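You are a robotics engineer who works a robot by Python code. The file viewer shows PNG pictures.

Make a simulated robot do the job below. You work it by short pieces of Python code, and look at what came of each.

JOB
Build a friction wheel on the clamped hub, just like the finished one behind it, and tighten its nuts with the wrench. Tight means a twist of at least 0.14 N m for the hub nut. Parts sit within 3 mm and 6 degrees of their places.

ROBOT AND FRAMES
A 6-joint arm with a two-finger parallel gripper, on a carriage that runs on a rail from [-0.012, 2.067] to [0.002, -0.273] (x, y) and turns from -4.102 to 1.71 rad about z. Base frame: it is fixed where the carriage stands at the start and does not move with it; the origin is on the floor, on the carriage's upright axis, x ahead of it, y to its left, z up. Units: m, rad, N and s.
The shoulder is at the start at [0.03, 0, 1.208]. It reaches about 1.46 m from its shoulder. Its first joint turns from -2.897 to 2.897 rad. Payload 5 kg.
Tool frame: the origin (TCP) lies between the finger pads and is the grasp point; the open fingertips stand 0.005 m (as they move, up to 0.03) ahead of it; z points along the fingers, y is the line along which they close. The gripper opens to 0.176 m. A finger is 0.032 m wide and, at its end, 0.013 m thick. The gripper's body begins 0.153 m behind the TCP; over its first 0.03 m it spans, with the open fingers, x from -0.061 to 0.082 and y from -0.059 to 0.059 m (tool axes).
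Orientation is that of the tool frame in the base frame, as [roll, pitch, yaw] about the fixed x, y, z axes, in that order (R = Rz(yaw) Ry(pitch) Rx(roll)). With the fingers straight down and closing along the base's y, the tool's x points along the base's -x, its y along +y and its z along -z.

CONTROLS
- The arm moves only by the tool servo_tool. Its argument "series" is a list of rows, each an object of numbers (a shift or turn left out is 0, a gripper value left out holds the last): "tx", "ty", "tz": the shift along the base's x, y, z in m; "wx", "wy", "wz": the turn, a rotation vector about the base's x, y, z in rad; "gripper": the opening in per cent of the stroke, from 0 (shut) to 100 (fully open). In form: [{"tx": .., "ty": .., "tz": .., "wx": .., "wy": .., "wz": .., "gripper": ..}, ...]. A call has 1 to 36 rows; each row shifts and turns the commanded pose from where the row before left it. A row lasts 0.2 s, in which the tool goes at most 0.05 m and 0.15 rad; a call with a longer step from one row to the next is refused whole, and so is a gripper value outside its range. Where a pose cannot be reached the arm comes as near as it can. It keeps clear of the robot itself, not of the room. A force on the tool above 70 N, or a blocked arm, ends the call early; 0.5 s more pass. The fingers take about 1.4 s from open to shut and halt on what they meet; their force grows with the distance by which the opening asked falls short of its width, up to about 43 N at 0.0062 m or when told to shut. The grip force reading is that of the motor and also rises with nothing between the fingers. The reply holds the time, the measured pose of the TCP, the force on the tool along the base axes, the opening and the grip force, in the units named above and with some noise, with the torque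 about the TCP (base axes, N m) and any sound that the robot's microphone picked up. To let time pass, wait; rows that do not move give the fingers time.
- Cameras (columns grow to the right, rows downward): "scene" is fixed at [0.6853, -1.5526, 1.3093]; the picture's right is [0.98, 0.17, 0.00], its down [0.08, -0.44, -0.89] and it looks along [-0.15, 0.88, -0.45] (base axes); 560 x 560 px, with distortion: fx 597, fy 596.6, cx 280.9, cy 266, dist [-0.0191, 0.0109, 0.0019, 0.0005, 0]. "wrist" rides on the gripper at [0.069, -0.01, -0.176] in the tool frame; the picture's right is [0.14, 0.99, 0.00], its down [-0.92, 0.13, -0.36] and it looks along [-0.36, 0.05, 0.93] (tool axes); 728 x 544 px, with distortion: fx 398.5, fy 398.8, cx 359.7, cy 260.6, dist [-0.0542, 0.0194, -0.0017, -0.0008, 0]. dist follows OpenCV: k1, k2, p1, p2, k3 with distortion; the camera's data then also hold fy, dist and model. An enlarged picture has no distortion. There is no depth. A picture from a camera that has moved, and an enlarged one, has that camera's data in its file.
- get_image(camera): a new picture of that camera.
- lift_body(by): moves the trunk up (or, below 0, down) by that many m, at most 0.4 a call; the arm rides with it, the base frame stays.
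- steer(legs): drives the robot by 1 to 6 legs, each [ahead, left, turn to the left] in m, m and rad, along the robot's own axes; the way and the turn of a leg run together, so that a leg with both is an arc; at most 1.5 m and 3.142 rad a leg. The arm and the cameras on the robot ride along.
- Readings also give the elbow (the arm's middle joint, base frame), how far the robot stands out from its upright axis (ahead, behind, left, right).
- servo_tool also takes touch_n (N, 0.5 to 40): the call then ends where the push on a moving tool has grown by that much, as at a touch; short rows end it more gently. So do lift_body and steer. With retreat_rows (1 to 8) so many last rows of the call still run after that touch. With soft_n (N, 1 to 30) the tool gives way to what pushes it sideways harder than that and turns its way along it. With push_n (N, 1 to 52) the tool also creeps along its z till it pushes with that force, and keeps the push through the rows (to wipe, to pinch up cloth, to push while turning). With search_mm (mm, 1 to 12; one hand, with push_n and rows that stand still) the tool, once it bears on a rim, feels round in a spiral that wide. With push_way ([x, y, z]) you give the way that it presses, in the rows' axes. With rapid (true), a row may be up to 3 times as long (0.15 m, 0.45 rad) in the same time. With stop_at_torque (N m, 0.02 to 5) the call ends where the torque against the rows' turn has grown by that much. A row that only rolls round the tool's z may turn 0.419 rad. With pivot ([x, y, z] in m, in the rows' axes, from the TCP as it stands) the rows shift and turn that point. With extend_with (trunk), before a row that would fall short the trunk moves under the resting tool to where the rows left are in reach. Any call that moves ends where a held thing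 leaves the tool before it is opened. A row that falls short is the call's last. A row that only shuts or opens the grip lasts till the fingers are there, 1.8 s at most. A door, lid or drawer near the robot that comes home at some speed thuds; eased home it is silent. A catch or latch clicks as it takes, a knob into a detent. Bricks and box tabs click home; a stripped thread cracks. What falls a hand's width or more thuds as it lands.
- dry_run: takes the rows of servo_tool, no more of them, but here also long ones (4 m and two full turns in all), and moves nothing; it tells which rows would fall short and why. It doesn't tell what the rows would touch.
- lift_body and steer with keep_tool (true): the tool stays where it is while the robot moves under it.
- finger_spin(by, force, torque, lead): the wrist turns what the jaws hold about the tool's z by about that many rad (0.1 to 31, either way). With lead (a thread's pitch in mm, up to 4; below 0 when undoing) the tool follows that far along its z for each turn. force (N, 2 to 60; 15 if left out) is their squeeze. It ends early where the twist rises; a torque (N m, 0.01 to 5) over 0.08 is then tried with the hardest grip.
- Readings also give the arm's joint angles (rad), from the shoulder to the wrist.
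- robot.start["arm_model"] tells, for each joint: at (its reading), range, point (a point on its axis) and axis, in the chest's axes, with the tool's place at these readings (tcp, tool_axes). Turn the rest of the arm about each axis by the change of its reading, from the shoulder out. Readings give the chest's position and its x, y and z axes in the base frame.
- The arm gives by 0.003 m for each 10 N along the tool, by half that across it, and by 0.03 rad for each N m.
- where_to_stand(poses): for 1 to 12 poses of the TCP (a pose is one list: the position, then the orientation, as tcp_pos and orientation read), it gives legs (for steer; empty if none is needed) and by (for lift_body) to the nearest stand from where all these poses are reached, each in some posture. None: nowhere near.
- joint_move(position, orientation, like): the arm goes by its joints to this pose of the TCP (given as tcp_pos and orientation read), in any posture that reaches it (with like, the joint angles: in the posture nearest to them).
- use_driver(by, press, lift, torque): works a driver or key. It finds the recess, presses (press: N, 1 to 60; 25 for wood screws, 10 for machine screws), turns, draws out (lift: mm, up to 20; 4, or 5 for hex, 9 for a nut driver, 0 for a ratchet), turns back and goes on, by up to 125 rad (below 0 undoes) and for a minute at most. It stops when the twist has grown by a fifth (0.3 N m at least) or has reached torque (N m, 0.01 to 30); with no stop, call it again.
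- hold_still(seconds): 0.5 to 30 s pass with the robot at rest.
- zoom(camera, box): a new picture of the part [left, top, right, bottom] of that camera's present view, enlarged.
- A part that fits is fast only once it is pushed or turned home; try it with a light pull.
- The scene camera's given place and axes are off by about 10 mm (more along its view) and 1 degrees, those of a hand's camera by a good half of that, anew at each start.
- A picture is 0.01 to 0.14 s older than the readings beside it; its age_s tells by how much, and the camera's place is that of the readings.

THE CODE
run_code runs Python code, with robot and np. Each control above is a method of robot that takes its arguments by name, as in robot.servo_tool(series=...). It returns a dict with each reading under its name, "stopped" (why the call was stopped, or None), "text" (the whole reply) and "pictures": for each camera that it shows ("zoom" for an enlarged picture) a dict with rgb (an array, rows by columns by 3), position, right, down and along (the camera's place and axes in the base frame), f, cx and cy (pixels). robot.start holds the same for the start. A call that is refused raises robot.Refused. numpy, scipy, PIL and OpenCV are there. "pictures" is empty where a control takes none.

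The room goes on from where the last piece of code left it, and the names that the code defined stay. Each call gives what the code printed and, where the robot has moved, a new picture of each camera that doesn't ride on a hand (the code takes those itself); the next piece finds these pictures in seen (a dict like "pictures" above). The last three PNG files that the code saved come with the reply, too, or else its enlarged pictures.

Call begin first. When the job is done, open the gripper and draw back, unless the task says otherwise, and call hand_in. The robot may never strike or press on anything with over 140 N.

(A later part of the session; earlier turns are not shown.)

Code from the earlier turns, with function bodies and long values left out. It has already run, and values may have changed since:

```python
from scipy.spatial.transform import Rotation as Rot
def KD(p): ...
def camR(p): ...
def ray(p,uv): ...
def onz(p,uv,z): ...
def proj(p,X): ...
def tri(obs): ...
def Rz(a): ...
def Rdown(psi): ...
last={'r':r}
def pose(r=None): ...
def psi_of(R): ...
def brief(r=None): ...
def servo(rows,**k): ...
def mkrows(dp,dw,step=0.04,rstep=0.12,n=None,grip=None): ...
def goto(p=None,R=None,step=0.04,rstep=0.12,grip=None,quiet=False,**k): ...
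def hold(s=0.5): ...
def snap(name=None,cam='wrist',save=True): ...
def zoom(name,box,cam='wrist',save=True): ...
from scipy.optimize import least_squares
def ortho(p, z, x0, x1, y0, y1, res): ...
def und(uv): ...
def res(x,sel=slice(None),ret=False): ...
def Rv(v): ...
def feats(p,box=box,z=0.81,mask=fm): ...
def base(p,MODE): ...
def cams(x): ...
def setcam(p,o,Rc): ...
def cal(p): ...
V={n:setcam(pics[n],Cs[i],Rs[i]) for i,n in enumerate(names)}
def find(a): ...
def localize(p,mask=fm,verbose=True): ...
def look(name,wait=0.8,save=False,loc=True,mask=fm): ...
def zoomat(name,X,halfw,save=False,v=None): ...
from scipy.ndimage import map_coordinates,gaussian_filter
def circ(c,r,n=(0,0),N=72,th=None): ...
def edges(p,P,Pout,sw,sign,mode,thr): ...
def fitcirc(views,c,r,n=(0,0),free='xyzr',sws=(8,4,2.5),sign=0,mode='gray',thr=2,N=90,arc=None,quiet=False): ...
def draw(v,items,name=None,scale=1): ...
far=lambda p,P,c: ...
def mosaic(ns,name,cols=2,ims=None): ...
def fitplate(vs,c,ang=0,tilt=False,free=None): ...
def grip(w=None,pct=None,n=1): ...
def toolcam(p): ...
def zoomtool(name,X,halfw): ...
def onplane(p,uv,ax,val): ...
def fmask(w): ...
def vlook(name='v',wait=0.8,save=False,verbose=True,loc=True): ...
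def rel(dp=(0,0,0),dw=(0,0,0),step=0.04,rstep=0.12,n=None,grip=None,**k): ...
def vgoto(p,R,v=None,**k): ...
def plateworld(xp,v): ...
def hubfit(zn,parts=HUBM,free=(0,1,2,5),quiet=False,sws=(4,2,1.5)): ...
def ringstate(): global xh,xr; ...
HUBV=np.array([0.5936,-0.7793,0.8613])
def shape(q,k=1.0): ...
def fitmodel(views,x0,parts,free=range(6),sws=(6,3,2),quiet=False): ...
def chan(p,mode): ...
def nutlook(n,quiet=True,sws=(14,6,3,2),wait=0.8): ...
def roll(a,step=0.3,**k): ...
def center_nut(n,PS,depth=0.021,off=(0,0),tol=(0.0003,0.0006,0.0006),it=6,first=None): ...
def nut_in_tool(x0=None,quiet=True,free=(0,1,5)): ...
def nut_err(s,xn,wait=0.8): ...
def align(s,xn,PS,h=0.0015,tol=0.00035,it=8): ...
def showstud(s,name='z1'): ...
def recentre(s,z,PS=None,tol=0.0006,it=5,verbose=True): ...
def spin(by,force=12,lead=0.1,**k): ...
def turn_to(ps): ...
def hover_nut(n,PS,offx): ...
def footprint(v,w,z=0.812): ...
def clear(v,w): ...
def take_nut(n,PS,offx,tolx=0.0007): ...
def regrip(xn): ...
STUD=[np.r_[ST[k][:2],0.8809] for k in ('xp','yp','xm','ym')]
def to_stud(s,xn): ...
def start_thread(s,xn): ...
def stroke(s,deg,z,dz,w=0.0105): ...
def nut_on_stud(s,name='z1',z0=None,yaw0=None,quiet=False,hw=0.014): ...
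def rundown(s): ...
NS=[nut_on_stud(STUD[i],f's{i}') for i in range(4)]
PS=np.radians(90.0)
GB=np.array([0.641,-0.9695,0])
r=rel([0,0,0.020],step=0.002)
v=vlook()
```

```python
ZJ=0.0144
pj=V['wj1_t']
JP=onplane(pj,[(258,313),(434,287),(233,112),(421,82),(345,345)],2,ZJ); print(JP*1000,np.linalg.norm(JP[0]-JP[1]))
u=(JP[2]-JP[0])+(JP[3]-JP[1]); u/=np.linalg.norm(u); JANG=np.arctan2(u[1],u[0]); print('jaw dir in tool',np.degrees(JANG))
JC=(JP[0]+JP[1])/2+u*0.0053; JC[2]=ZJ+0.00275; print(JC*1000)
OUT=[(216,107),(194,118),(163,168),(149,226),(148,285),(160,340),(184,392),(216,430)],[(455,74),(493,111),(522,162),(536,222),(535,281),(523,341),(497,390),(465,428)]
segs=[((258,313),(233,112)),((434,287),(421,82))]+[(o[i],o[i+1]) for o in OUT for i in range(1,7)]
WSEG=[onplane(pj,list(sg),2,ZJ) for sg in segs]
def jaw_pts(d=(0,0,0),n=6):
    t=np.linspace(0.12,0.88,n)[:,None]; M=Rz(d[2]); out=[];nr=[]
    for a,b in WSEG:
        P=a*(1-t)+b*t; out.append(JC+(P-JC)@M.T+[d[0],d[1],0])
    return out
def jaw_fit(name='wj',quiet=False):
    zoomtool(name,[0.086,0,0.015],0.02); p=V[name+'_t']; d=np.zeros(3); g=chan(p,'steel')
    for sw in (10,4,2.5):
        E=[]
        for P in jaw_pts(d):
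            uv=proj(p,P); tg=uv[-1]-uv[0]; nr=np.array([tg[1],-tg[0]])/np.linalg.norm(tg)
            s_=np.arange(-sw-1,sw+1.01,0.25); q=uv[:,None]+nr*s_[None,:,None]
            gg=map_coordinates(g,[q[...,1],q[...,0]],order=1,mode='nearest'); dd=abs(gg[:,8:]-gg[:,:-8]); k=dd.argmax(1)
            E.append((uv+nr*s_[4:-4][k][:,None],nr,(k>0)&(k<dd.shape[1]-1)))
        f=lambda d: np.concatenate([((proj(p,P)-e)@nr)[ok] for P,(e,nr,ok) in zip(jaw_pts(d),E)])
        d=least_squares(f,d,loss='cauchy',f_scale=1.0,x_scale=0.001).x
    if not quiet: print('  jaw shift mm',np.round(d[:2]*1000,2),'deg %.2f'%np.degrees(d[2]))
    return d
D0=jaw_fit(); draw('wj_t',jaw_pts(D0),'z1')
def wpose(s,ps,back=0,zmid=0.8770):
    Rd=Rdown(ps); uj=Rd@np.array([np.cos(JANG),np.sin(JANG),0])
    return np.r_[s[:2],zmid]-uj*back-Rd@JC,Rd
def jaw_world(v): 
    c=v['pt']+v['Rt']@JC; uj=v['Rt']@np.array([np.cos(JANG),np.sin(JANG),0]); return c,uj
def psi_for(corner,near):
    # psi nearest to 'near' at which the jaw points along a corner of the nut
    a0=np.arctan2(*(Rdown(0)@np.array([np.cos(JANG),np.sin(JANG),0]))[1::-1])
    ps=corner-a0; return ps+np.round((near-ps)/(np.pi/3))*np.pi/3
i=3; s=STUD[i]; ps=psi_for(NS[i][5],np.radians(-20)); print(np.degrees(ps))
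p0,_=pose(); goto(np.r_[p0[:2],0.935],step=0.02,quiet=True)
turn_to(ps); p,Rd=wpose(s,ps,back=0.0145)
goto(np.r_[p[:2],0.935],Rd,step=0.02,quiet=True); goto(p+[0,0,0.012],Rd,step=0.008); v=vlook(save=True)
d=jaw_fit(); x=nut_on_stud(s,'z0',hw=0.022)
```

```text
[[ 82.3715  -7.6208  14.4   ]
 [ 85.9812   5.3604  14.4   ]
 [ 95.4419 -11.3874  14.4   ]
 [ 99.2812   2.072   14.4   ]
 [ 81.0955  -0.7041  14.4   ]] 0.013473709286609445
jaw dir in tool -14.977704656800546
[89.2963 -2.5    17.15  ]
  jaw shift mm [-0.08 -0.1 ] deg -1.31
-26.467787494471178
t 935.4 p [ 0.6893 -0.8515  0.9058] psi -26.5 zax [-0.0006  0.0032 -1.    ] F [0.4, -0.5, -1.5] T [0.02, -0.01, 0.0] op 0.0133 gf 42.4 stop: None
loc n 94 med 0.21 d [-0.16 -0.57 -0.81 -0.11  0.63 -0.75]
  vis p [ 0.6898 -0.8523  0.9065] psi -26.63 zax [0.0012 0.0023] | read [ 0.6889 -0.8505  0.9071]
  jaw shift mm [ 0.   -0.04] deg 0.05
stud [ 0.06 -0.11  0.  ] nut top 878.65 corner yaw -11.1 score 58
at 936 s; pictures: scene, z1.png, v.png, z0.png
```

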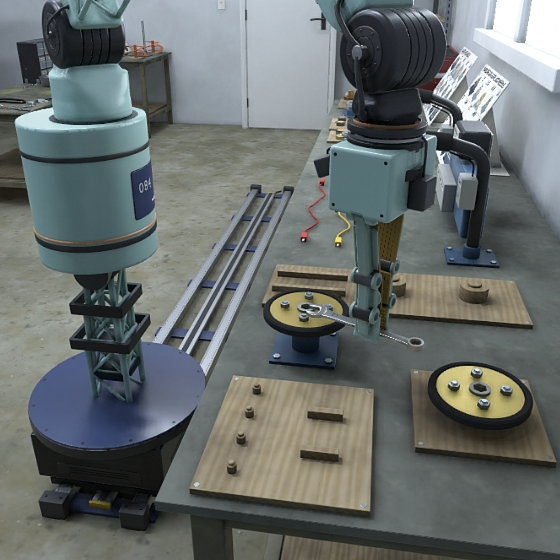

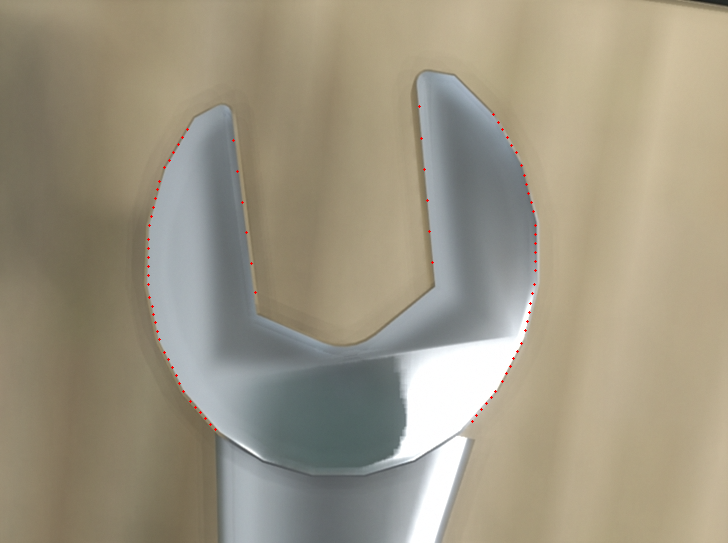

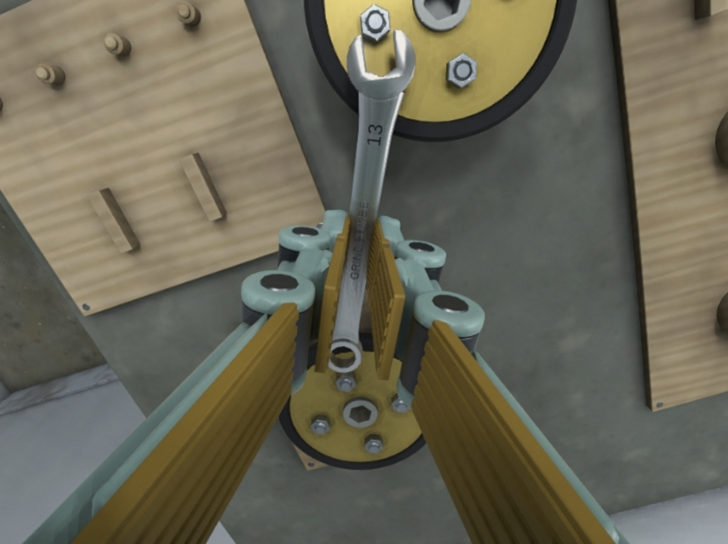

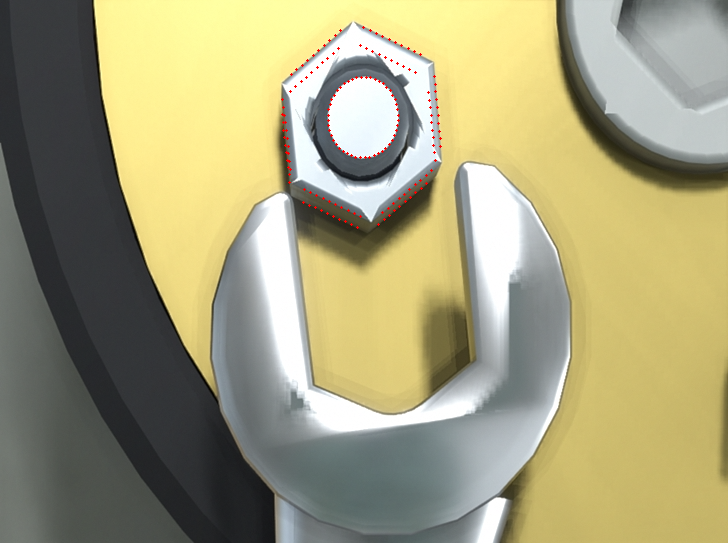

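```python
def jaw_err(s,name='z0',verbose=True,wait=0.8):
    v=vlook(verbose=False,wait=wait); c,uj=jaw_world(v)
    zoomat(name,(s+c)/2,0.02)
    k=fitcirc([name],s,0.00297,free='xy',sign=0,sws=(6,3,2),N=40,thr=1,quiet=True)
    sm=k[:3] if np.linalg.norm(k[:2]-s[:2])<0.0008 else s
    uj[2]=0; uj/=np.linalg.norm(uj); lj=np.array([-uj[1],uj[0],0])
    e=np.array([(c-sm)@uj,(c-sm)@lj,c[2]])
    draw(name,[k],name)
    if verbose: print('  jaw along %.2f lat %.2f z %.2f psi %.1f'%(e[0]*1000,e[1]*1000,e[2]*1000,np.degrees(psi_of(v['Rt']))),'zax',v['Rt'][:2,2])
    return e,uj,lj,v
def jaw_move(v,d,ps=None,**k):
    # move the jaw point by d and set the hand upright at ps
    ps=psi_of(v['Rt']) if ps is None else ps
    w=Rot.from_matrix(Rdown(ps)@v['Rt'].T).as_rotvec()
    if np.linalg.norm(w[:2])<0.005: w[:2]=0
    if abs(w[2])<0.008: w[2]=0
    w=w*0.8
    return rel(np.array(d)-np.cross(w,v['Rt']@JC),w,**k)
ZM=0.8773
def engage(s,ps,back=0.0145):
    e,uj,lj,v=jaw_err(s)
    if abs(e[1])>0.001 or abs(e[0]+back)>0.001:
        jaw_move(v,-e[1]*lj-(e[0]+back)*uj,ps,step=0.003); e,uj,lj,v=jaw_err(s)
    r=jaw_move(v,[0,0,ZM+0.0005-e[2]],ps,step=0.002,touch_n=2.5)
    if r['stopped']: print('touch on lowering'); return False
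    for k in range(5):
        e,uj,lj,v=jaw_err(s)
        if abs(e[1])<0.0004 and abs(e[2]-ZM)<0.0006: break
        jaw_move(v,0.8*(-e[1]*lj+np.array([0,0,(ZM-e[2])*(abs(e[2]-ZM)>0.0005)])),ps)
    for k in range(3):
        r=rel(-e[0]*uj-0.7*e[1]*lj,step=0.001,touch_n=3.5)
        if r['stopped']: print('  touch',r['ft_force'])
        e,uj,lj,v=jaw_err(s)
        if abs(e[0])<0.001: break
    brief()
    return abs(e[0])<0.0015
print(engage(s,ps)); zoom('z2',[255,270,355,370],cam='scene');
```

```text
jaw along -15.15 lat 0.07 z 889.31 psi -26.6 zax [0.0009 0.0024]
  jaw along -15.10 lat -0.51 z 877.90 psi -26.6 zax [0.001  0.0024]
  jaw along -15.55 lat 0.43 z 877.78 psi -26.6 zax [0.0006 0.0032]
  jaw along -15.19 lat -0.51 z 877.33 psi -26.6 zax [0.0012 0.0027]
  jaw along -15.22 lat -0.50 z 877.53 psi -26.6 zax [0.0007 0.0026]
  jaw along -14.67 lat 0.78 z 877.17 psi -26.6 zax [0.0011 0.0031]
  jaw along 0.40 lat 0.06 z 877.23 psi -26.6 zax [0.0003 0.0027]
t 948.5 p [ 0.6734 -0.8496  0.8945] psi -26.6 zax [ 0.0012  0.0023 -1.    ] F [0.8, 0.1, -0.2] T [-0.05, 0.0, -0.01] op 0.0133 gf 43.0 stop: None
True
at 949 s; pictures: scene, z0.png, z2.png
```

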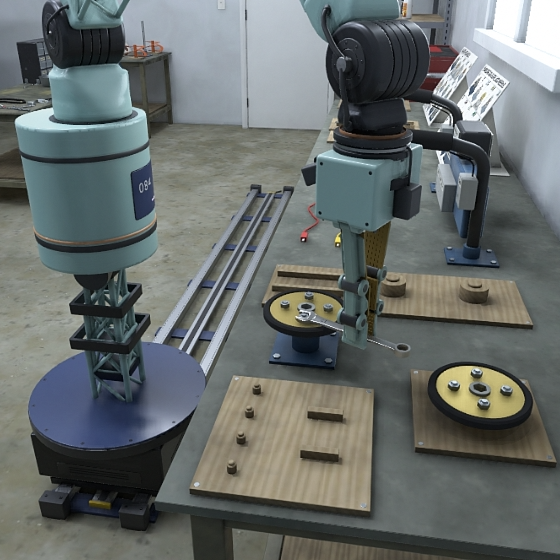

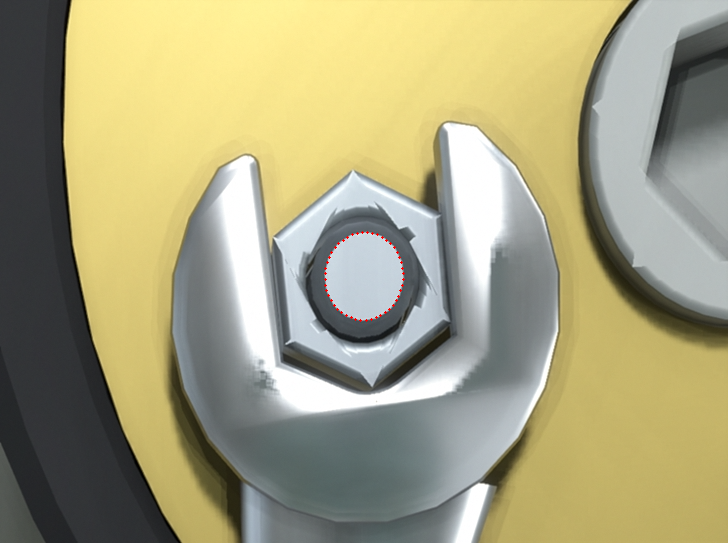

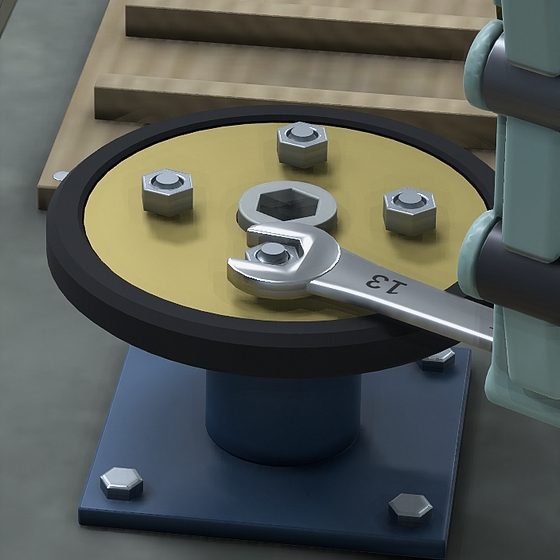

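```python
def arm_vec():
    _,R=pose(); return R@JC
def twist(n=4,verbose=True):
    Fs=[];Ts=[]
    for k in range(n):
        r=hold(0.5); Fs.append(r['mean force']); Ts.append(r['ft_torque'])
    Fm=np.mean(Fs,0);Tm=np.mean(Ts,0); a=arm_vec()
    tau=Tm[2]+np.cross(-a,Fm)[2]
    if verbose: print('  twist %.3f'%tau,'F',np.round(Fm,2),'Tz %.3f'%Tm[2],'psi %.1f'%np.degrees(psi_of(pose()[1])))
    return tau
def wturn(deg,rate=0.6,stop=0.15,**k):
    n=int(np.ceil(abs(deg)/rate)); assert n<=36
    a=arm_vec()
    kw=dict(stop_at_torque=stop) if stop else {}
    r=servo([{'wz':-np.radians(deg)/n}]*n,pivot=[float(q) for q in a],**kw,**k)
    if r['stopped']: print('  STOP',r['stopped'][:150])
    if 'sound' in r['text']: print(r['text'])
    return r
twist(8)
for k in range(3):
    r=wturn(18); t=twist(); e,uj,lj,v=jaw_err(s,wait=0)
    if r['stopped'] or t>0.08: break
```

```text
twist 0.001 F [ 0.22 -0.1  -0.63] Tz 0.000 psi -26.6
  twist 0.026 F [ 0.52  1.73 -0.65] Tz -0.117 psi -45.0
  jaw along -0.08 lat 0.04 z 877.23 psi -44.9 zax [0.0042 0.0046]
  twist 0.021 F [ 0.34  0.16 -0.69] Tz -0.012 psi -62.8
  jaw along 0.40 lat 0.02 z 876.98 psi -62.8 zax [0.0043 0.0015]
  twist 0.004 F [ 0.75  0.32 -0.86] Tz -0.068 psi -81.0
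  jaw along 0.41 lat 0.05 z 877.64 psi -81.0 zax [ 0.0034 -0.0026]
at 979 s; pictures: scene, z0.png
```

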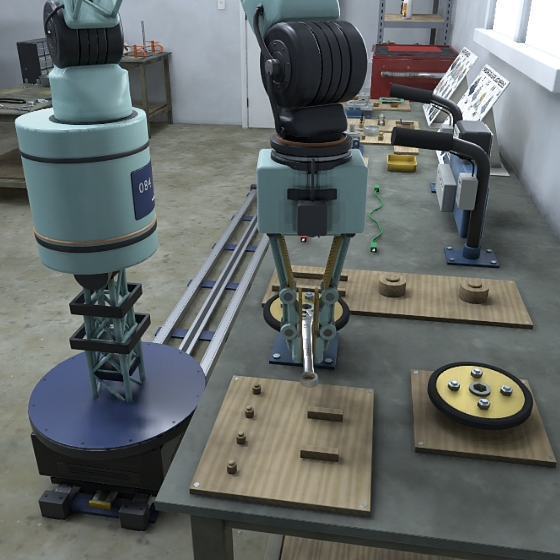

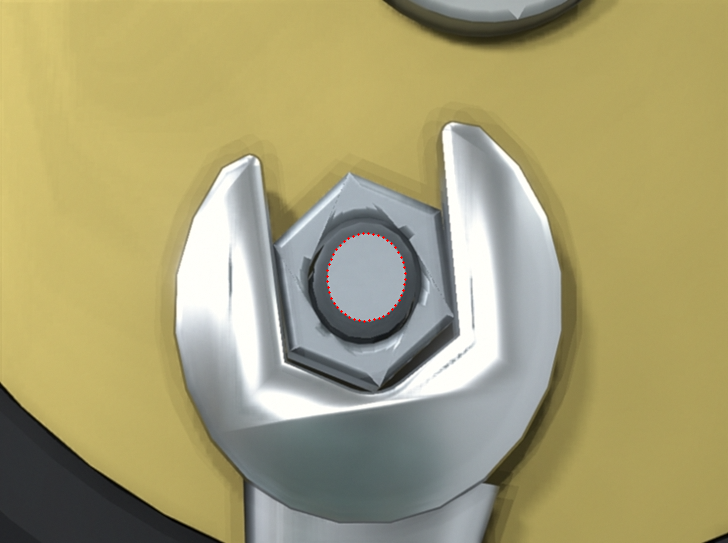

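```python
for k in range(10):
    r=wturn(10,rate=0.4); t=twist(3)
    if r['stopped'] or t>0.07: break
e,uj,lj,v=jaw_err(s,wait=0)
```

```text
twist -0.001 F [ 0.69  0.43 -0.32] Tz -0.063 psi -90.6
  twist -0.020 F [ 1.85  0.2  -0.49] Tz -0.180 psi -101.0
  twist -0.008 F [ 2.68 -0.1  -1.08] Tz -0.237 psi -111.0
  twist -0.018 F [ 2.02 -0.18 -0.67] Tz -0.183 psi -120.8
  twist 0.023 F [ 2.56 -1.34 -0.52] Tz -0.230 psi -130.8
  twist 0.011 F [ 2.33 -1.65 -0.79] Tz -0.237 psi -141.2
  twist 0.022 F [ 2.06 -1.93 -0.85] Tz -0.220 psi -151.0
  twist 0.028 F [ 1.79 -2.61 -0.55] Tz -0.247 psi -161.0
  twist 0.023 F [ 1.11 -2.45 -0.69] Tz -0.210 psi -171.1
  twist 0.012 F [ 0.4  -2.08 -0.48] Tz -0.173 psi 179.0
  jaw along -0.71 lat 0.21 z 877.23 psi 179.1 zax [-0.0014 -0.0017]
at 1046 s; pictures: scene, z0.png
```

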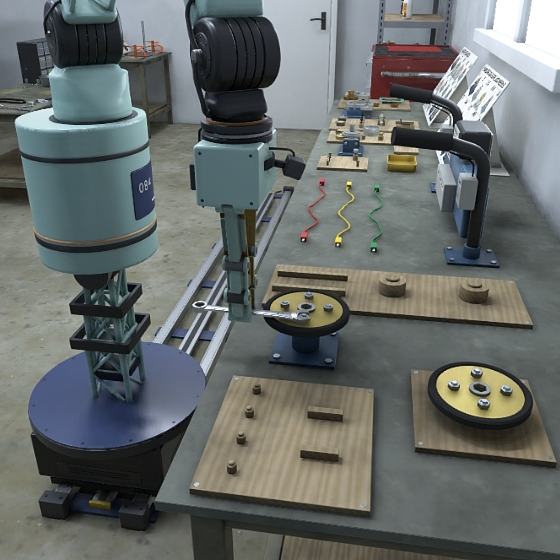

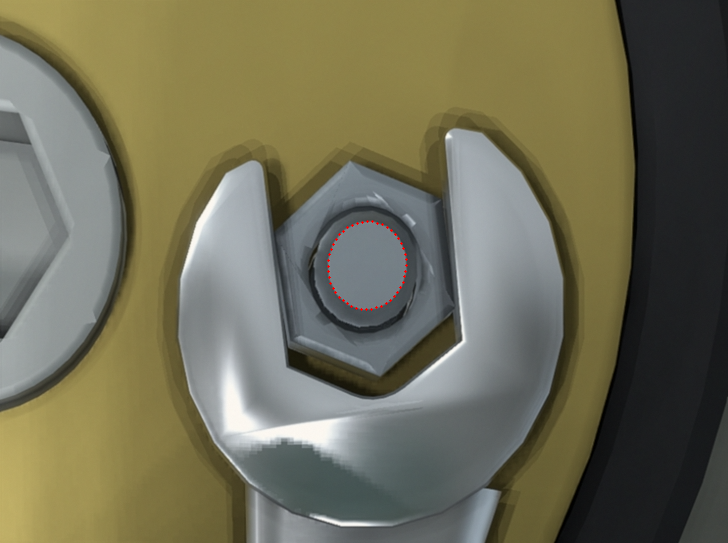

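```python
def cur_psi():
    c=psi_of(pose()[1]); return c-2*np.pi if c>np.radians(135) else c
def disengage(s):
    wturn(-3,rate=0.6,stop=None)
    e,uj,lj,v=jaw_err(s,verbose=False)
    r=rel(-0.008*uj,step=0.001,touch_n=6)
    if r['stopped']: print('  touch on drawing off')
    r=rel([0,0,0.012],step=0.002,touch_n=5)
    if r['stopped']: print('  touch on lifting'); return False
    return True
def go_nut(i,near):
    s=STUD[i]
    # swing in the air about the jaw, then shift
    v=vlook(verbose=False); c,uj=jaw_world(v)
    ps=psi_for(NS[i][5],near)
    if c[2]<0.897: rel([0,0,0.899-c[2]],step=0.005)
    a=arm_vec(); dps=ps-cur_psi(); n=max(1,int(np.ceil(abs(dps)/0.12)))
    p,Rd=wpose(s,ps,back=0.0145); c1=p+Rd@JC; d=c1-c
    rows=[{'wz':dps/n,'tx':d[0]/n,'ty':d[1]/n} for _ in range(n)]
    if np.linalg.norm(d[:2])/n>0.02: rows=[{'wz':dps/6,'tx':d[0]/6,'ty':d[1]/6} for _ in range(6)]
    while rows:
        r=servo(rows[:36],pivot=[float(q) for q in arm_vec()]); rows=rows[36:]
        assert not r['stopped'],r['stopped']
    v=vlook(verbose=False); p,Rd=wpose(s,ps,back=0.0145,zmid=0.888)
    vgoto(p,Rd,step=0.004); v=vlook(verbose=False)
    d=jaw_fit(); x=nut_on_stud(s,'z1',hw=0.018,yaw0=NS[i][5]); NS[i]=x
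    return psi_for(x[5],ps)
def note_nut(i):
    v=last['v']; c,uj=jaw_world(v); NS[i][5]=(np.arctan2(uj[1],uj[0])+np.radians(4)+np.pi/6)%(np.pi/3)-np.pi/6
note_nut(3); print(np.degrees(NS[3][5]))
assert disengage(s)
ps=go_nut(3,np.radians(-20)); print(np.degrees(ps))
print(engage(s,ps))
```

```text
18.03408722188881
  jaw shift mm [0.01 0.04] deg 0.36
stud [ 0.03 -0.04  0.  ] nut top 878.29 corner yaw 17.1 score 50
2.100541716001583
  jaw along -14.40 lat 0.12 z 887.05 psi 2.7 zax [-0.0076  0.0075]
  jaw along -14.32 lat 0.51 z 877.39 psi 2.7 zax [0.0029 0.0004]
  jaw along -14.49 lat -0.35 z 877.00 psi 2.2 zax [0.0033 0.0006]
  jaw along -0.20 lat 0.10 z 877.80 psi 1.7 zax [0.0033 0.0007]
t 1071.8 p [ 0.6822 -0.806   0.8956] psi 1.7 zax [ 0.004   0.0017 -1.    ] F [-0.4, 0.1, -0.2] T [0.05, -0.03, -0.06] op 0.0133 gf 42.7 stop: None
True
at 1072 s; pictures: scene, z1.png, z0.png
```

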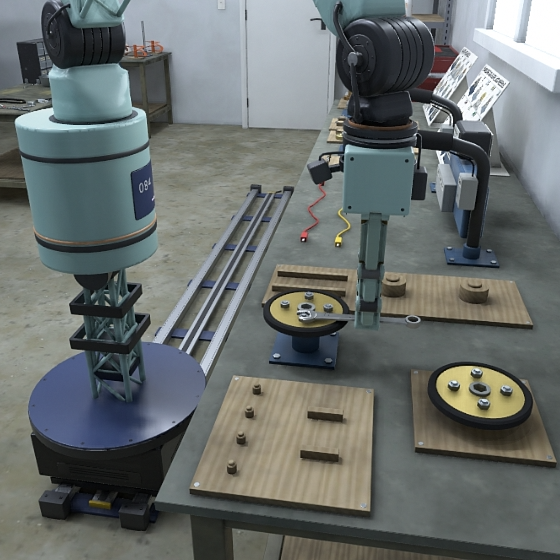

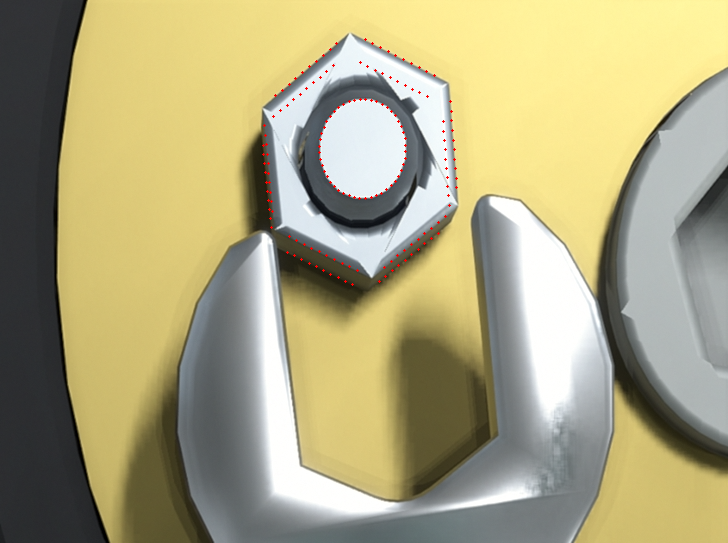

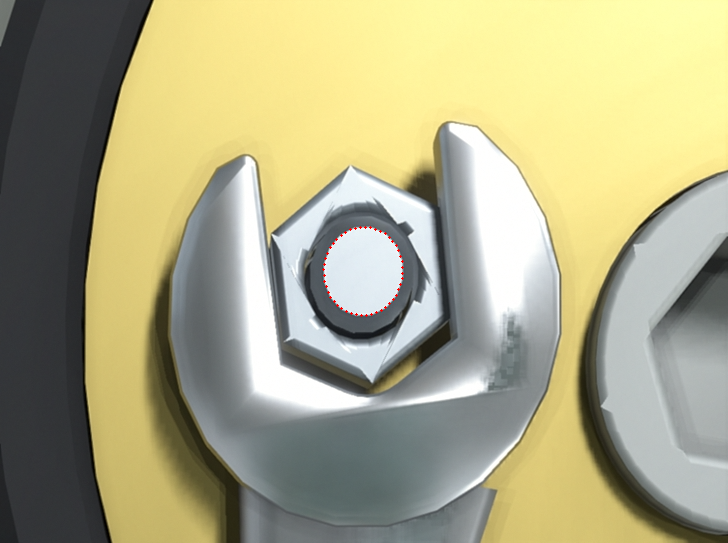

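```python
for k in range(24):
    r=wturn(5,rate=0.3); t=twist(3)
    if r['stopped'] or t>0.07: break
e,uj,lj,v=jaw_err(s,wait=0)
```

```text
twist -0.004 F [-0.26  0.56 -0.89] Tz -0.053 psi -3.0
  twist 0.020 F [ 0.54 -2.34 -0.38] Tz 0.223 psi -7.3
  twist -0.006 F [ 0.04 -1.6  -1.23] Tz 0.133 psi -12.7
  twist 0.055 F [ 0.1  -2.03 -0.49] Tz 0.227 psi -17.4
  twist 0.001 F [ 0.22 -0.59 -0.66] Tz 0.043 psi -22.8
  twist 0.008 F [-0.59 -1.52 -0.35] Tz 0.153 psi -27.1
  twist -0.012 F [-0.42 -0.78 -0.96] Tz 0.067 psi -32.5
  STOP stopped in row 10: the torque grew by the amount asked; the commanded pose is now the measured one
  twist 0.045 F [ 0.12  0.12 -0.61] Tz 0.030 psi -35.0
  jaw along -0.06 lat -0.17 z 876.57 psi -34.9 zax [ 0.0034 -0.0011]
at 1118 s; pictures: scene, z0.png
```

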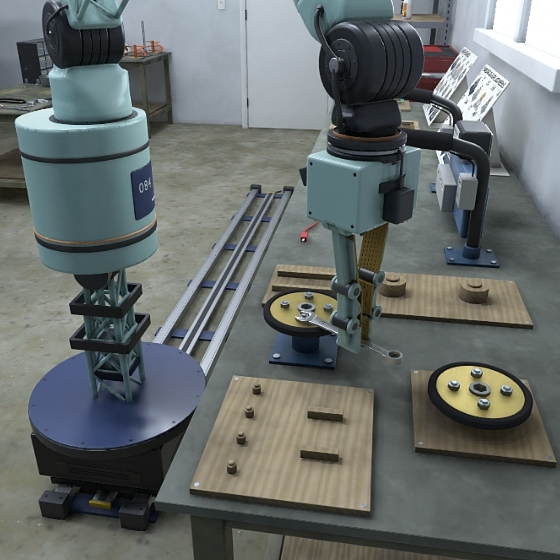

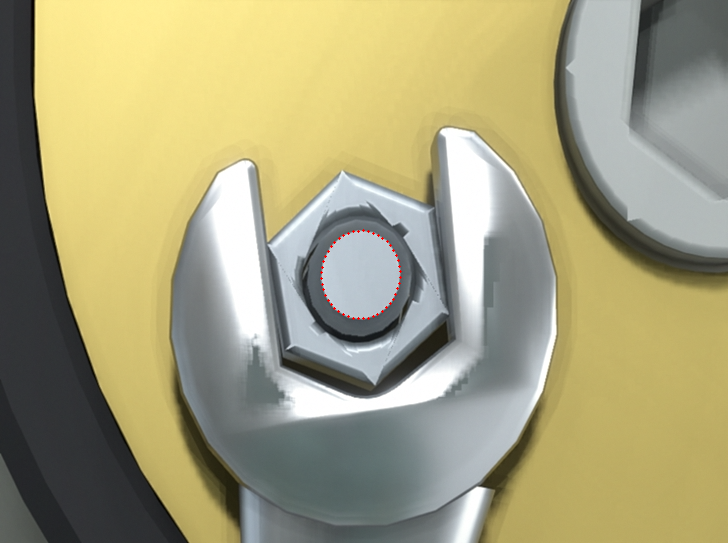

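```python
for k in range(20):
    r=wturn(2,rate=0.2,stop=0.3); t=twist(4)
    if t>0.12: break
e,uj,lj,v=jaw_err(s,wait=0)
```

```text
twist 0.015 F [-0.6  -1.05 -0.37] Tz 0.122 psi -36.7
  twist 0.018 F [ 0.01 -0.07 -0.91] Tz 0.022 psi -38.9
  twist 0.040 F [-0.35 -0.59 -1.14] Tz 0.100 psi -40.8
  twist 0.032 F [ 0.84 -0.78 -0.52] Tz 0.035 psi -42.7
  twist -0.002 F [-0.82 -1.18 -0.66] Tz 0.125 psi -44.9
  twist -0.000 F [-0.6  -0.83 -0.72] Tz 0.090 psi -46.8
  twist -0.005 F [-1.   -0.62 -0.91] Tz 0.098 psi -48.8
  twist 0.042 F [-0.39  0.06 -0.27] Tz 0.065 psi -51.1
  twist 0.054 F [-1.12 -0.81 -0.19] Tz 0.178 psi -52.7
  twist 0.056 F [-0.17  0.02 -2.36] Tz 0.068 psi -54.9
  twist 0.002 F [-0.08 -0.29 -0.47] Tz 0.023 psi -56.8
  twist 0.053 F [ 0.2   2.78 -2.1 ] Tz -0.095 psi -59.2
  twist -0.010 F [ 0.44  0.4  -0.91] Tz -0.062 psi -60.9
  twist 0.041 F [ 0.84  2.16 -1.47] Tz -0.117 psi -62.8
  twist 0.008 F [ 0.82  0.7  -0.68] Tz -0.085 psi -64.7
  twist 0.050 F [ 1.65  1.16 -0.4 ] Tz -0.128 psi -66.9
  twist 0.025 F [ 0.98 -0.44 -0.24] Tz -0.040 psi -68.6
  twist 0.022 F [ 0.77  0.41 -1.14] Tz -0.055 psi -70.9
  twist 0.073 F [ 1.11  0.25 -0.58] Tz -0.028 psi -72.9
  twist 0.061 F [ 1.28 -0.34 -0.24] Tz -0.040 psi -74.8
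  jaw along 0.32 lat -0.05 z 876.49 psi -74.8 zax [0.0012 0.0009]
at 1206 s; pictures: scene, z0.png
```

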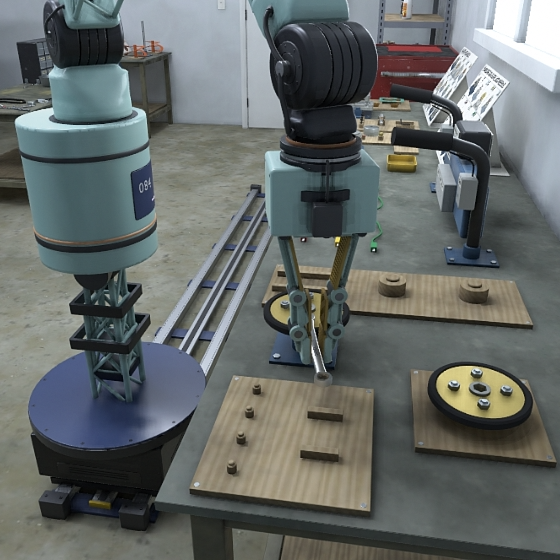

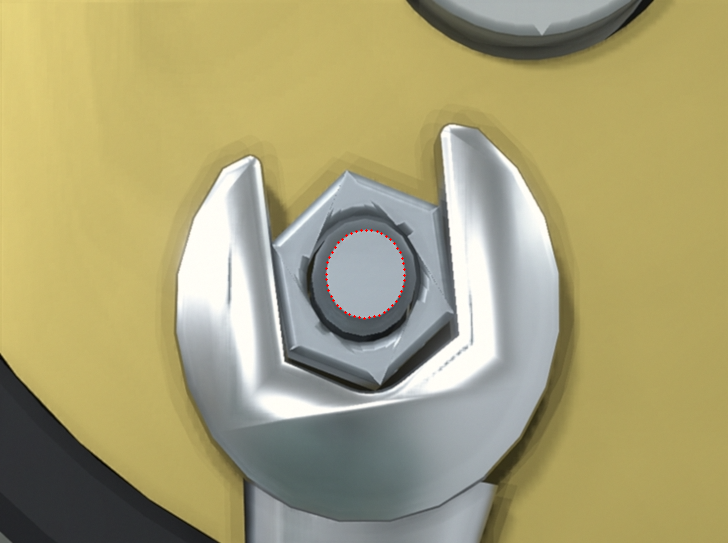

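```python
rel([0,0,0.0008])
for k in range(25):
    r=wturn(3,rate=0.25,stop=0.3); t=twist(4)
    if t>0.13: break
e,uj,lj,v=jaw_err(s,wait=0)
```

```text
twist 0.021 F [ 1.65  1.82 -1.8 ] Tz -0.160 psi -78.1
  twist 0.020 F [ 0.71  0.46 -1.41] Tz -0.050 psi -80.7
  twist 0.068 F [ 1.92  0.52 -0.33] Tz -0.107 psi -84.0
  twist 0.094 F [ 1.62  1.2  -0.71] Tz -0.060 psi -86.6
  twist 0.008 F [ 0.72  0.66 -0.45] Tz -0.058 psi -89.8
  twist 0.146 F [ 1.64  1.82 -2.08] Tz 0.003 psi -92.5
  jaw along -0.05 lat -0.14 z 877.23 psi -92.5 zax [-0.0026 -0.0072]
at 1235 s; pictures: scene, z0.png
```

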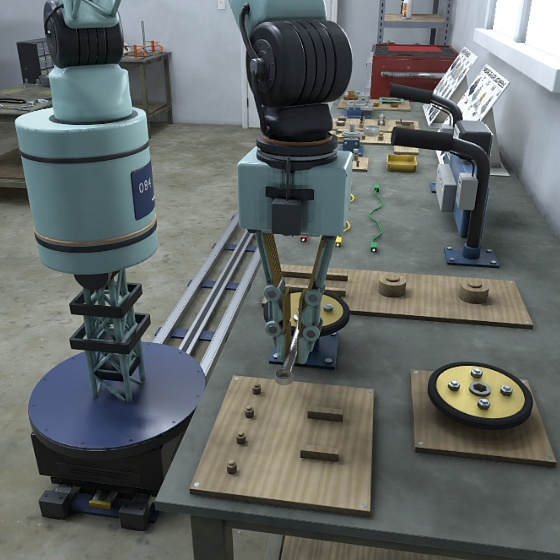

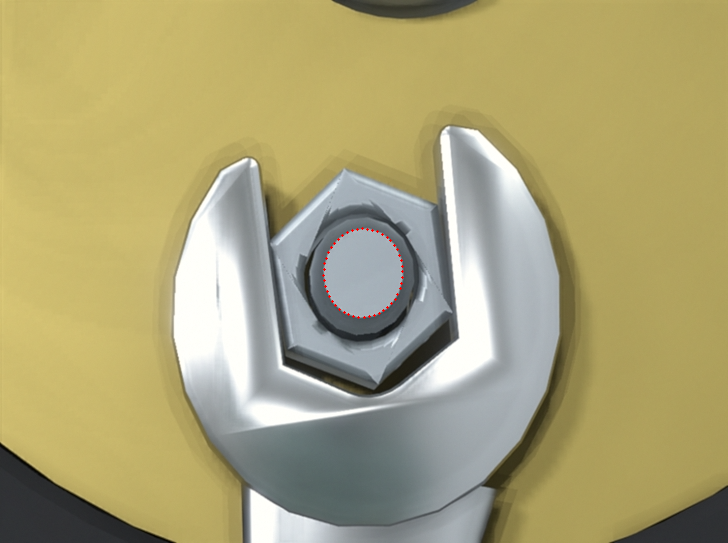

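```python
note_nut(3); assert disengage(s)
OUTL=np.vstack(jaw_pts())
for off in (80,85,88,92,96,100):
    o=[]
    for back in (0.0145,0.0135,0.008,0.004,0):
        p,Rd=wpose(STUD[0],np.radians(off),back); P=p+OUTL@Rd.T
        o.append((np.hypot(*(P[:,:2]-HUBV[:2]).T).min()-0.013)*1000)
    print(off,np.round(o,1))
TOT={3:241.0,0:-370.0,1:-370.0,2:-370.0}
ps=go_nut(1,np.radians(90)); print(np.degrees(ps)); s=STUD[1]
print(engage(s,ps))
```

```text
80 [7.5 7.  5.3 4.6 4.3]
85 [6.1 5.7 4.5 4.  4.2]
88 [5.2 4.9 3.9 3.7 4. ]
92 [4.1 3.9 3.2 3.3 3.8]
96 [3.  2.9 2.4 2.8 3.6]
100 [1.8 1.7 1.8 2.3 3.4]
  jaw shift mm [-0.38  0.06] deg 1.22
stud [-0.12  0.06  0.  ] nut top 880.07 corner yaw -17.1 score 39
87.94477955096393
  jaw along -14.91 lat 0.81 z 888.73 psi 87.5 zax [-0.0001 -0.001 ]
  jaw along -14.46 lat 0.85 z 877.54 psi 87.5 zax [0.     0.0005]
  jaw along -14.52 lat -0.13 z 877.21 psi 87.5 zax [ 0.0011 -0.0007]
  jaw along -0.63 lat 0.11 z 877.72 psi 87.5 zax [0.0009 0.0003]
t 1258.9 p [ 0.595  -0.6571  0.8961] psi 87.5 zax [-0.0006 -0.001  -1.    ] F [-0.5, -0.1, -1.2] T [-0.01, 0.02, 0.03] op 0.0133 gf 42.6 stop: None
True
at 1259 s; pictures: scene, z1.png, z0.png
```

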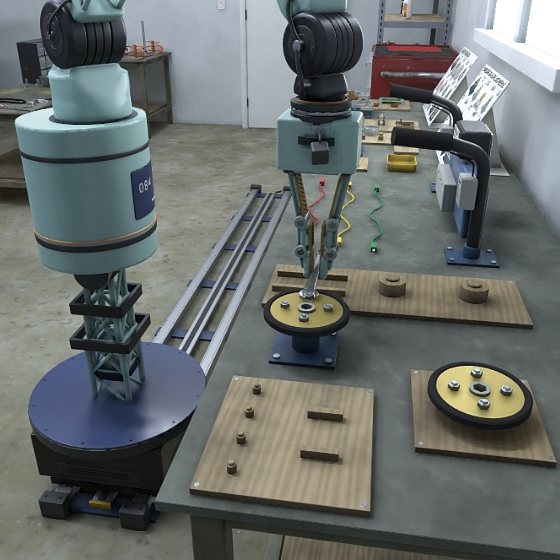

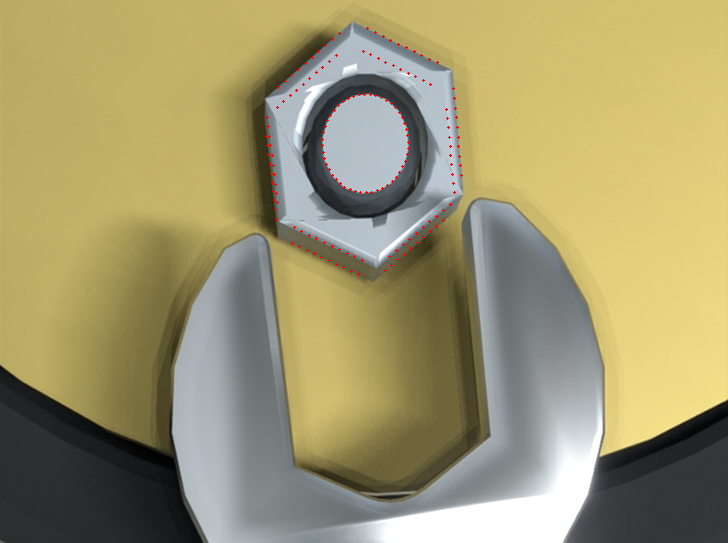

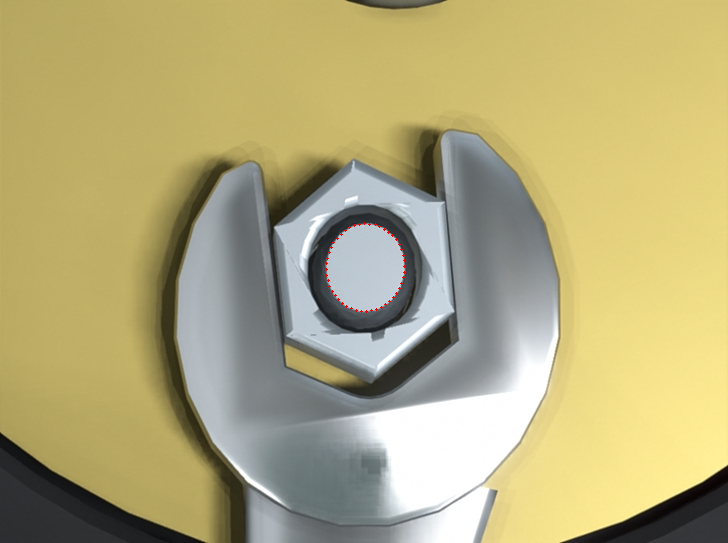

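```python
def trim(s,verbose=False):
    e,uj,lj,v=jaw_err(s,wait=0,verbose=verbose)
    Fm=np.array(last['r'].get('mean force',[0,0,0])); fl=Fm@lj
    d=np.zeros(3)
    if abs(e[0])>0.0008: d+=-0.7*e[0]*uj
    if abs(e[2]-ZM)>0.0006: d[2]=0.8*(ZM-e[2])
    if abs(fl)>1.5: d+=0.00015*fl*lj
    if np.any(d): rel(d)
    assert abs(e[0])<0.003 and abs(e[2]-ZM)<0.002 and abs(e[1])<0.0012,e
    return e
def sweep(i,end,limit=170):
    # turn freely until psi=end (deg) or total = limit
    s=STUD[i]; start=np.degrees(cur_psi()); base=TOT[i]-4; o=[]
    while True:
        c=np.degrees(cur_psi()); TOT[i]=base+start-c
        d=min(c-end,limit-TOT[i],31)
        if d<1.5: break
        r=wturn(d,rate=1.2,stop=0.3); t=twist(2,verbose=False); e=trim(s); o.append('%.0f:%.2f(%.1f,%.1f)'%(np.degrees(cur_psi()),t,e[0]*1000,e[2]*1000))
        if t>0.12: TOT[i]=base+start-np.degrees(cur_psi()); print(o,'TWIST'); return 'twist'
    print(' '.join(o),'total %.0f'%TOT[i])
    return 'limit' if limit-TOT[i]<1.5 else 'end'
def reengage(i,near):
    s=STUD[i]; vlook(verbose=False); note_nut(i); assert disengage(s)
    ps=go_nut(i,np.radians(near)); assert np.degrees(ps)<126,ps
    assert engage(s,ps)
st=sweep(1,-3); print(st)
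reengage(1,110); st=sweep(1,-3); print(st)
```

```text
57:-0.11(-0.1,877.3) 26:0.04(0.0,876.9) -3:0.03(0.0,876.7) total -283
end
  jaw shift mm [-0.25  0.01] deg 1.98
stud [-0.17  0.03  0.  ] nut top 879.66 corner yaw 15.3 score 49
  jaw along -14.36 lat -0.02 z 888.46 psi 121.1 zax [-0.0048  0.0029]
  jaw along -14.50 lat -0.57 z 878.42 psi 120.5 zax [ 0.0037 -0.0044]
  jaw along -14.44 lat -0.57 z 877.06 psi 120.5 zax [ 0.004  -0.0044]
  jaw along -14.85 lat 0.27 z 877.35 psi 120.5 zax [-0.006   0.0045]
  touch [-1.3, -0.5, -0.7]
  jaw along -11.69 lat -0.50 z 877.39 psi 120.4 zax [-0.0065  0.004 ]
  touch [-1.7, -0.6, -1.1]
  jaw along -11.69 lat -0.38 z 877.87 psi 120.0 zax [-0.0067  0.0014]
  touch [-1.2, -0.7, -0.2]
  jaw along -11.48 lat -0.40 z 877.72 psi 120.2 zax [-0.0054  0.0012]
t 1306.0 p [ 0.538  -0.6637  0.8965] psi 120.2 zax [-0.0051  0.0016 -1.    ] F [-0.7, -0.5, -0.9] T [0.02, -0.02, -0.12] op 0.0133 gf 42.8 stop: None
Traceback (most recent call last):
  File "code87", line 28, in <module>
    reengage(1,110); st=sweep(1,-3); print(st)
    ~~~~~~~~^^^^^^^
  File "code87", line 26, in reengage
    assert engage(s,ps)
           ~~~~~~^^^^^^
AssertionError
at 1306 s; pictures: scene, z1.png, z0.png
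```

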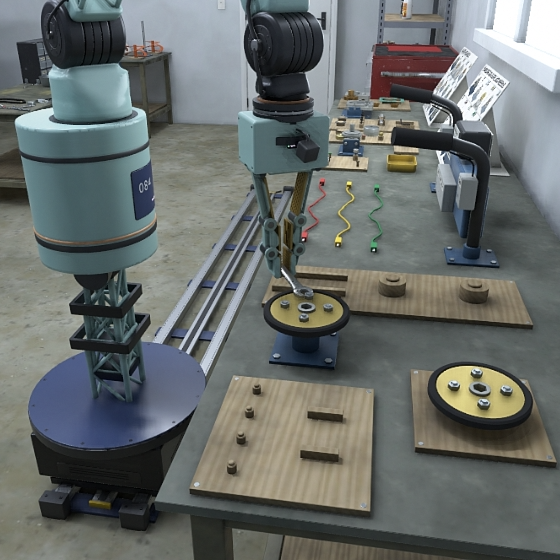

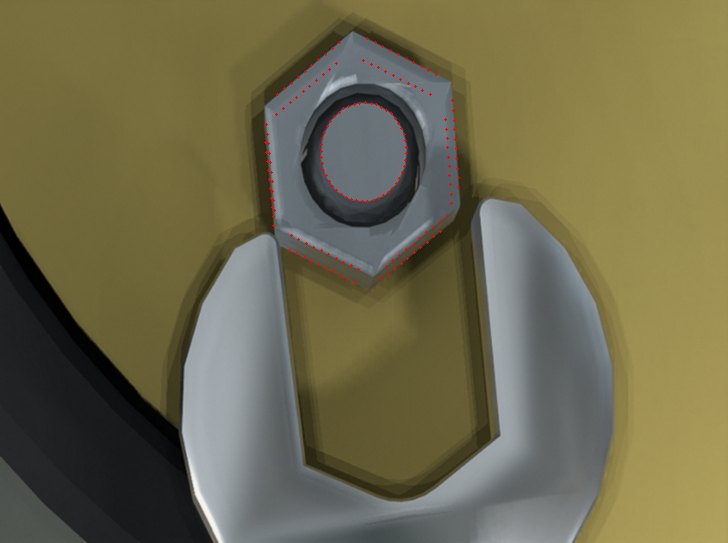

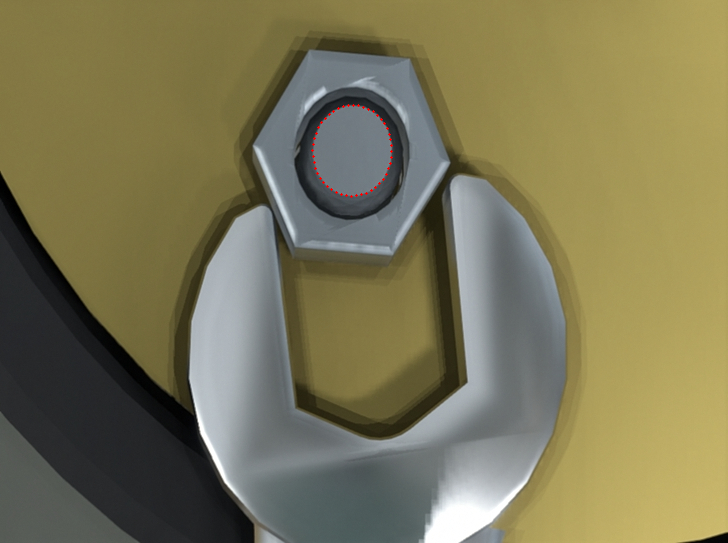

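```python
def backoff(s):
    e,uj,lj,v=jaw_err(s,verbose=False)
    rel(-(e[0]+0.0155)*uj if e[0]<-0.009 else -0.004*uj,step=0.001); rel([0,0,0.011],step=0.002,touch_n=5)
def remeasure(i):
    v=vlook(verbose=False); old=NS[i][5]; x=nut_on_stud(STUD[i],'z1',hw=0.018,z0=float(np.clip(0.87787+(241-TOT[i])*0.00125/360,0.8775,0.881))); NS[i]=x
    d=np.degrees((old-x[5]+np.pi/6)%(np.pi/3)-np.pi/6); print('  nut moved by %.0f'%d); return d
def go_nut(i,lo):
    # choose the largest psi <= lo (deg)
    s=STUD[i]
    v=vlook(verbose=False); c,uj=jaw_world(v)
    ps=psi_for(NS[i][5],np.radians(lo-30))
    if c[2]<0.887: rel([0,0,0.889-c[2]],step=0.005)
    dps=ps-cur_psi(); p,Rd=wpose(s,ps,back=0.0145); c1=p+Rd@JC; d=c1-c
    n=max(1,int(np.ceil(abs(dps)/0.12)),int(np.ceil(np.linalg.norm(d[:2])/0.012)))
    rows=[{'wz':dps/n,'tx':d[0]/n,'ty':d[1]/n} for _ in range(n)]
    if abs(dps)>0.2 or np.linalg.norm(d[:2])>0.02: rel([0,0,0.008],step=0.005)
    while rows:
        r=servo(rows[:36],pivot=[float(q) for q in arm_vec()]); rows=rows[36:]
        assert not r['stopped'],r['stopped']
    v=vlook(verbose=False); p,Rd=wpose(s,ps,back=0.0145,zmid=0.888)
    vgoto(p,Rd,step=0.004); v=vlook(verbose=False)
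    x=nut_on_stud(s,'z1',hw=0.018,yaw0=NS[i][5],z0=float(np.clip(0.87787+(241-TOT[i])*0.00125/360,0.8775,0.881))); NS[i]=x
    return psi_for(x[5],ps)
def engage(s,ps,back=0.0145):
    e,uj,lj,v=jaw_err(s,verbose=False)
    if abs(e[1])>0.001 or abs(e[0]+back)>0.001:
        jaw_move(v,-e[1]*lj-(e[0]+back)*uj,ps,step=0.003); e,uj,lj,v=jaw_err(s,verbose=False)
    r=jaw_move(v,[0,0,ZM+0.0003-e[2]],ps,step=0.002,touch_n=2.5)
    if r['stopped']: print('  touch on lowering'); return False
    for k in range(8):
        e,uj,lj,v=jaw_err(s,verbose=False)
        if abs(e[1])<0.00022 and abs(e[2]-ZM)<0.0007: break
        rel(0.7*(-e[1]*lj+np.array([0,0,(ZM-e[2])*(abs(e[2]-ZM)>0.0006)]))+0.5*uj*(-0.0135-e[0]))
    print('  before slide',np.round(e*1000,2),k)
    for k in range(2):
        r=rel(-e[0]*uj-0.7*e[1]*lj,step=0.001,touch_n=3.0)
        if r['stopped']: print('  touch',r['ft_force'])
        e,uj,lj,v=jaw_err(s)
        if abs(e[0])<0.001 or e[0]<-0.009: break
    return abs(e[0])<0.0015
HI={0:94,1:124,2:-86,3:4}; LO={0:-93,1:-3,2:-209,3:-183}
def seton(i):
    for k in range(4):
        ps=go_nut(i,HI[i])
        if engage(STUD[i],ps): return True
        backoff(STUD[i]); TOT[i]+=remeasure(i)
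    raise Exception('could not set on')
def takeoff(i):
    vlook(verbose=False); note_nut(i); assert disengage(STUD[i])
backoff(STUD[1]); d=remeasure(1); TOT[1]+=abs(d)
seton(1); st=sweep(1,LO[1]); print(st)
```

```text
stud [-0.25  0.08  0.  ] nut top 879.76 corner yaw -26.3 score 58
  nut moved by -18
stud [-0.06  0.28  0.  ] nut top 876.98 corner yaw -26.2 score 31
  before slide [-13.72   0.27 877.2 ] 7
  touch [1.7, 0.0, -0.3]
  jaw along -6.24 lat -0.40 z 877.12 psi 78.9 zax [0.0039 0.0017]
  jaw along -0.05 lat -0.35 z 877.10 psi 78.6 zax [0.0029 0.0007]
48:0.04(0.2,876.8) 17:0.02(0.2,877.0) -3:0.00(0.0,877.1) total -187
end
at 1354 s; pictures: scene, z1.png, z0.png
```

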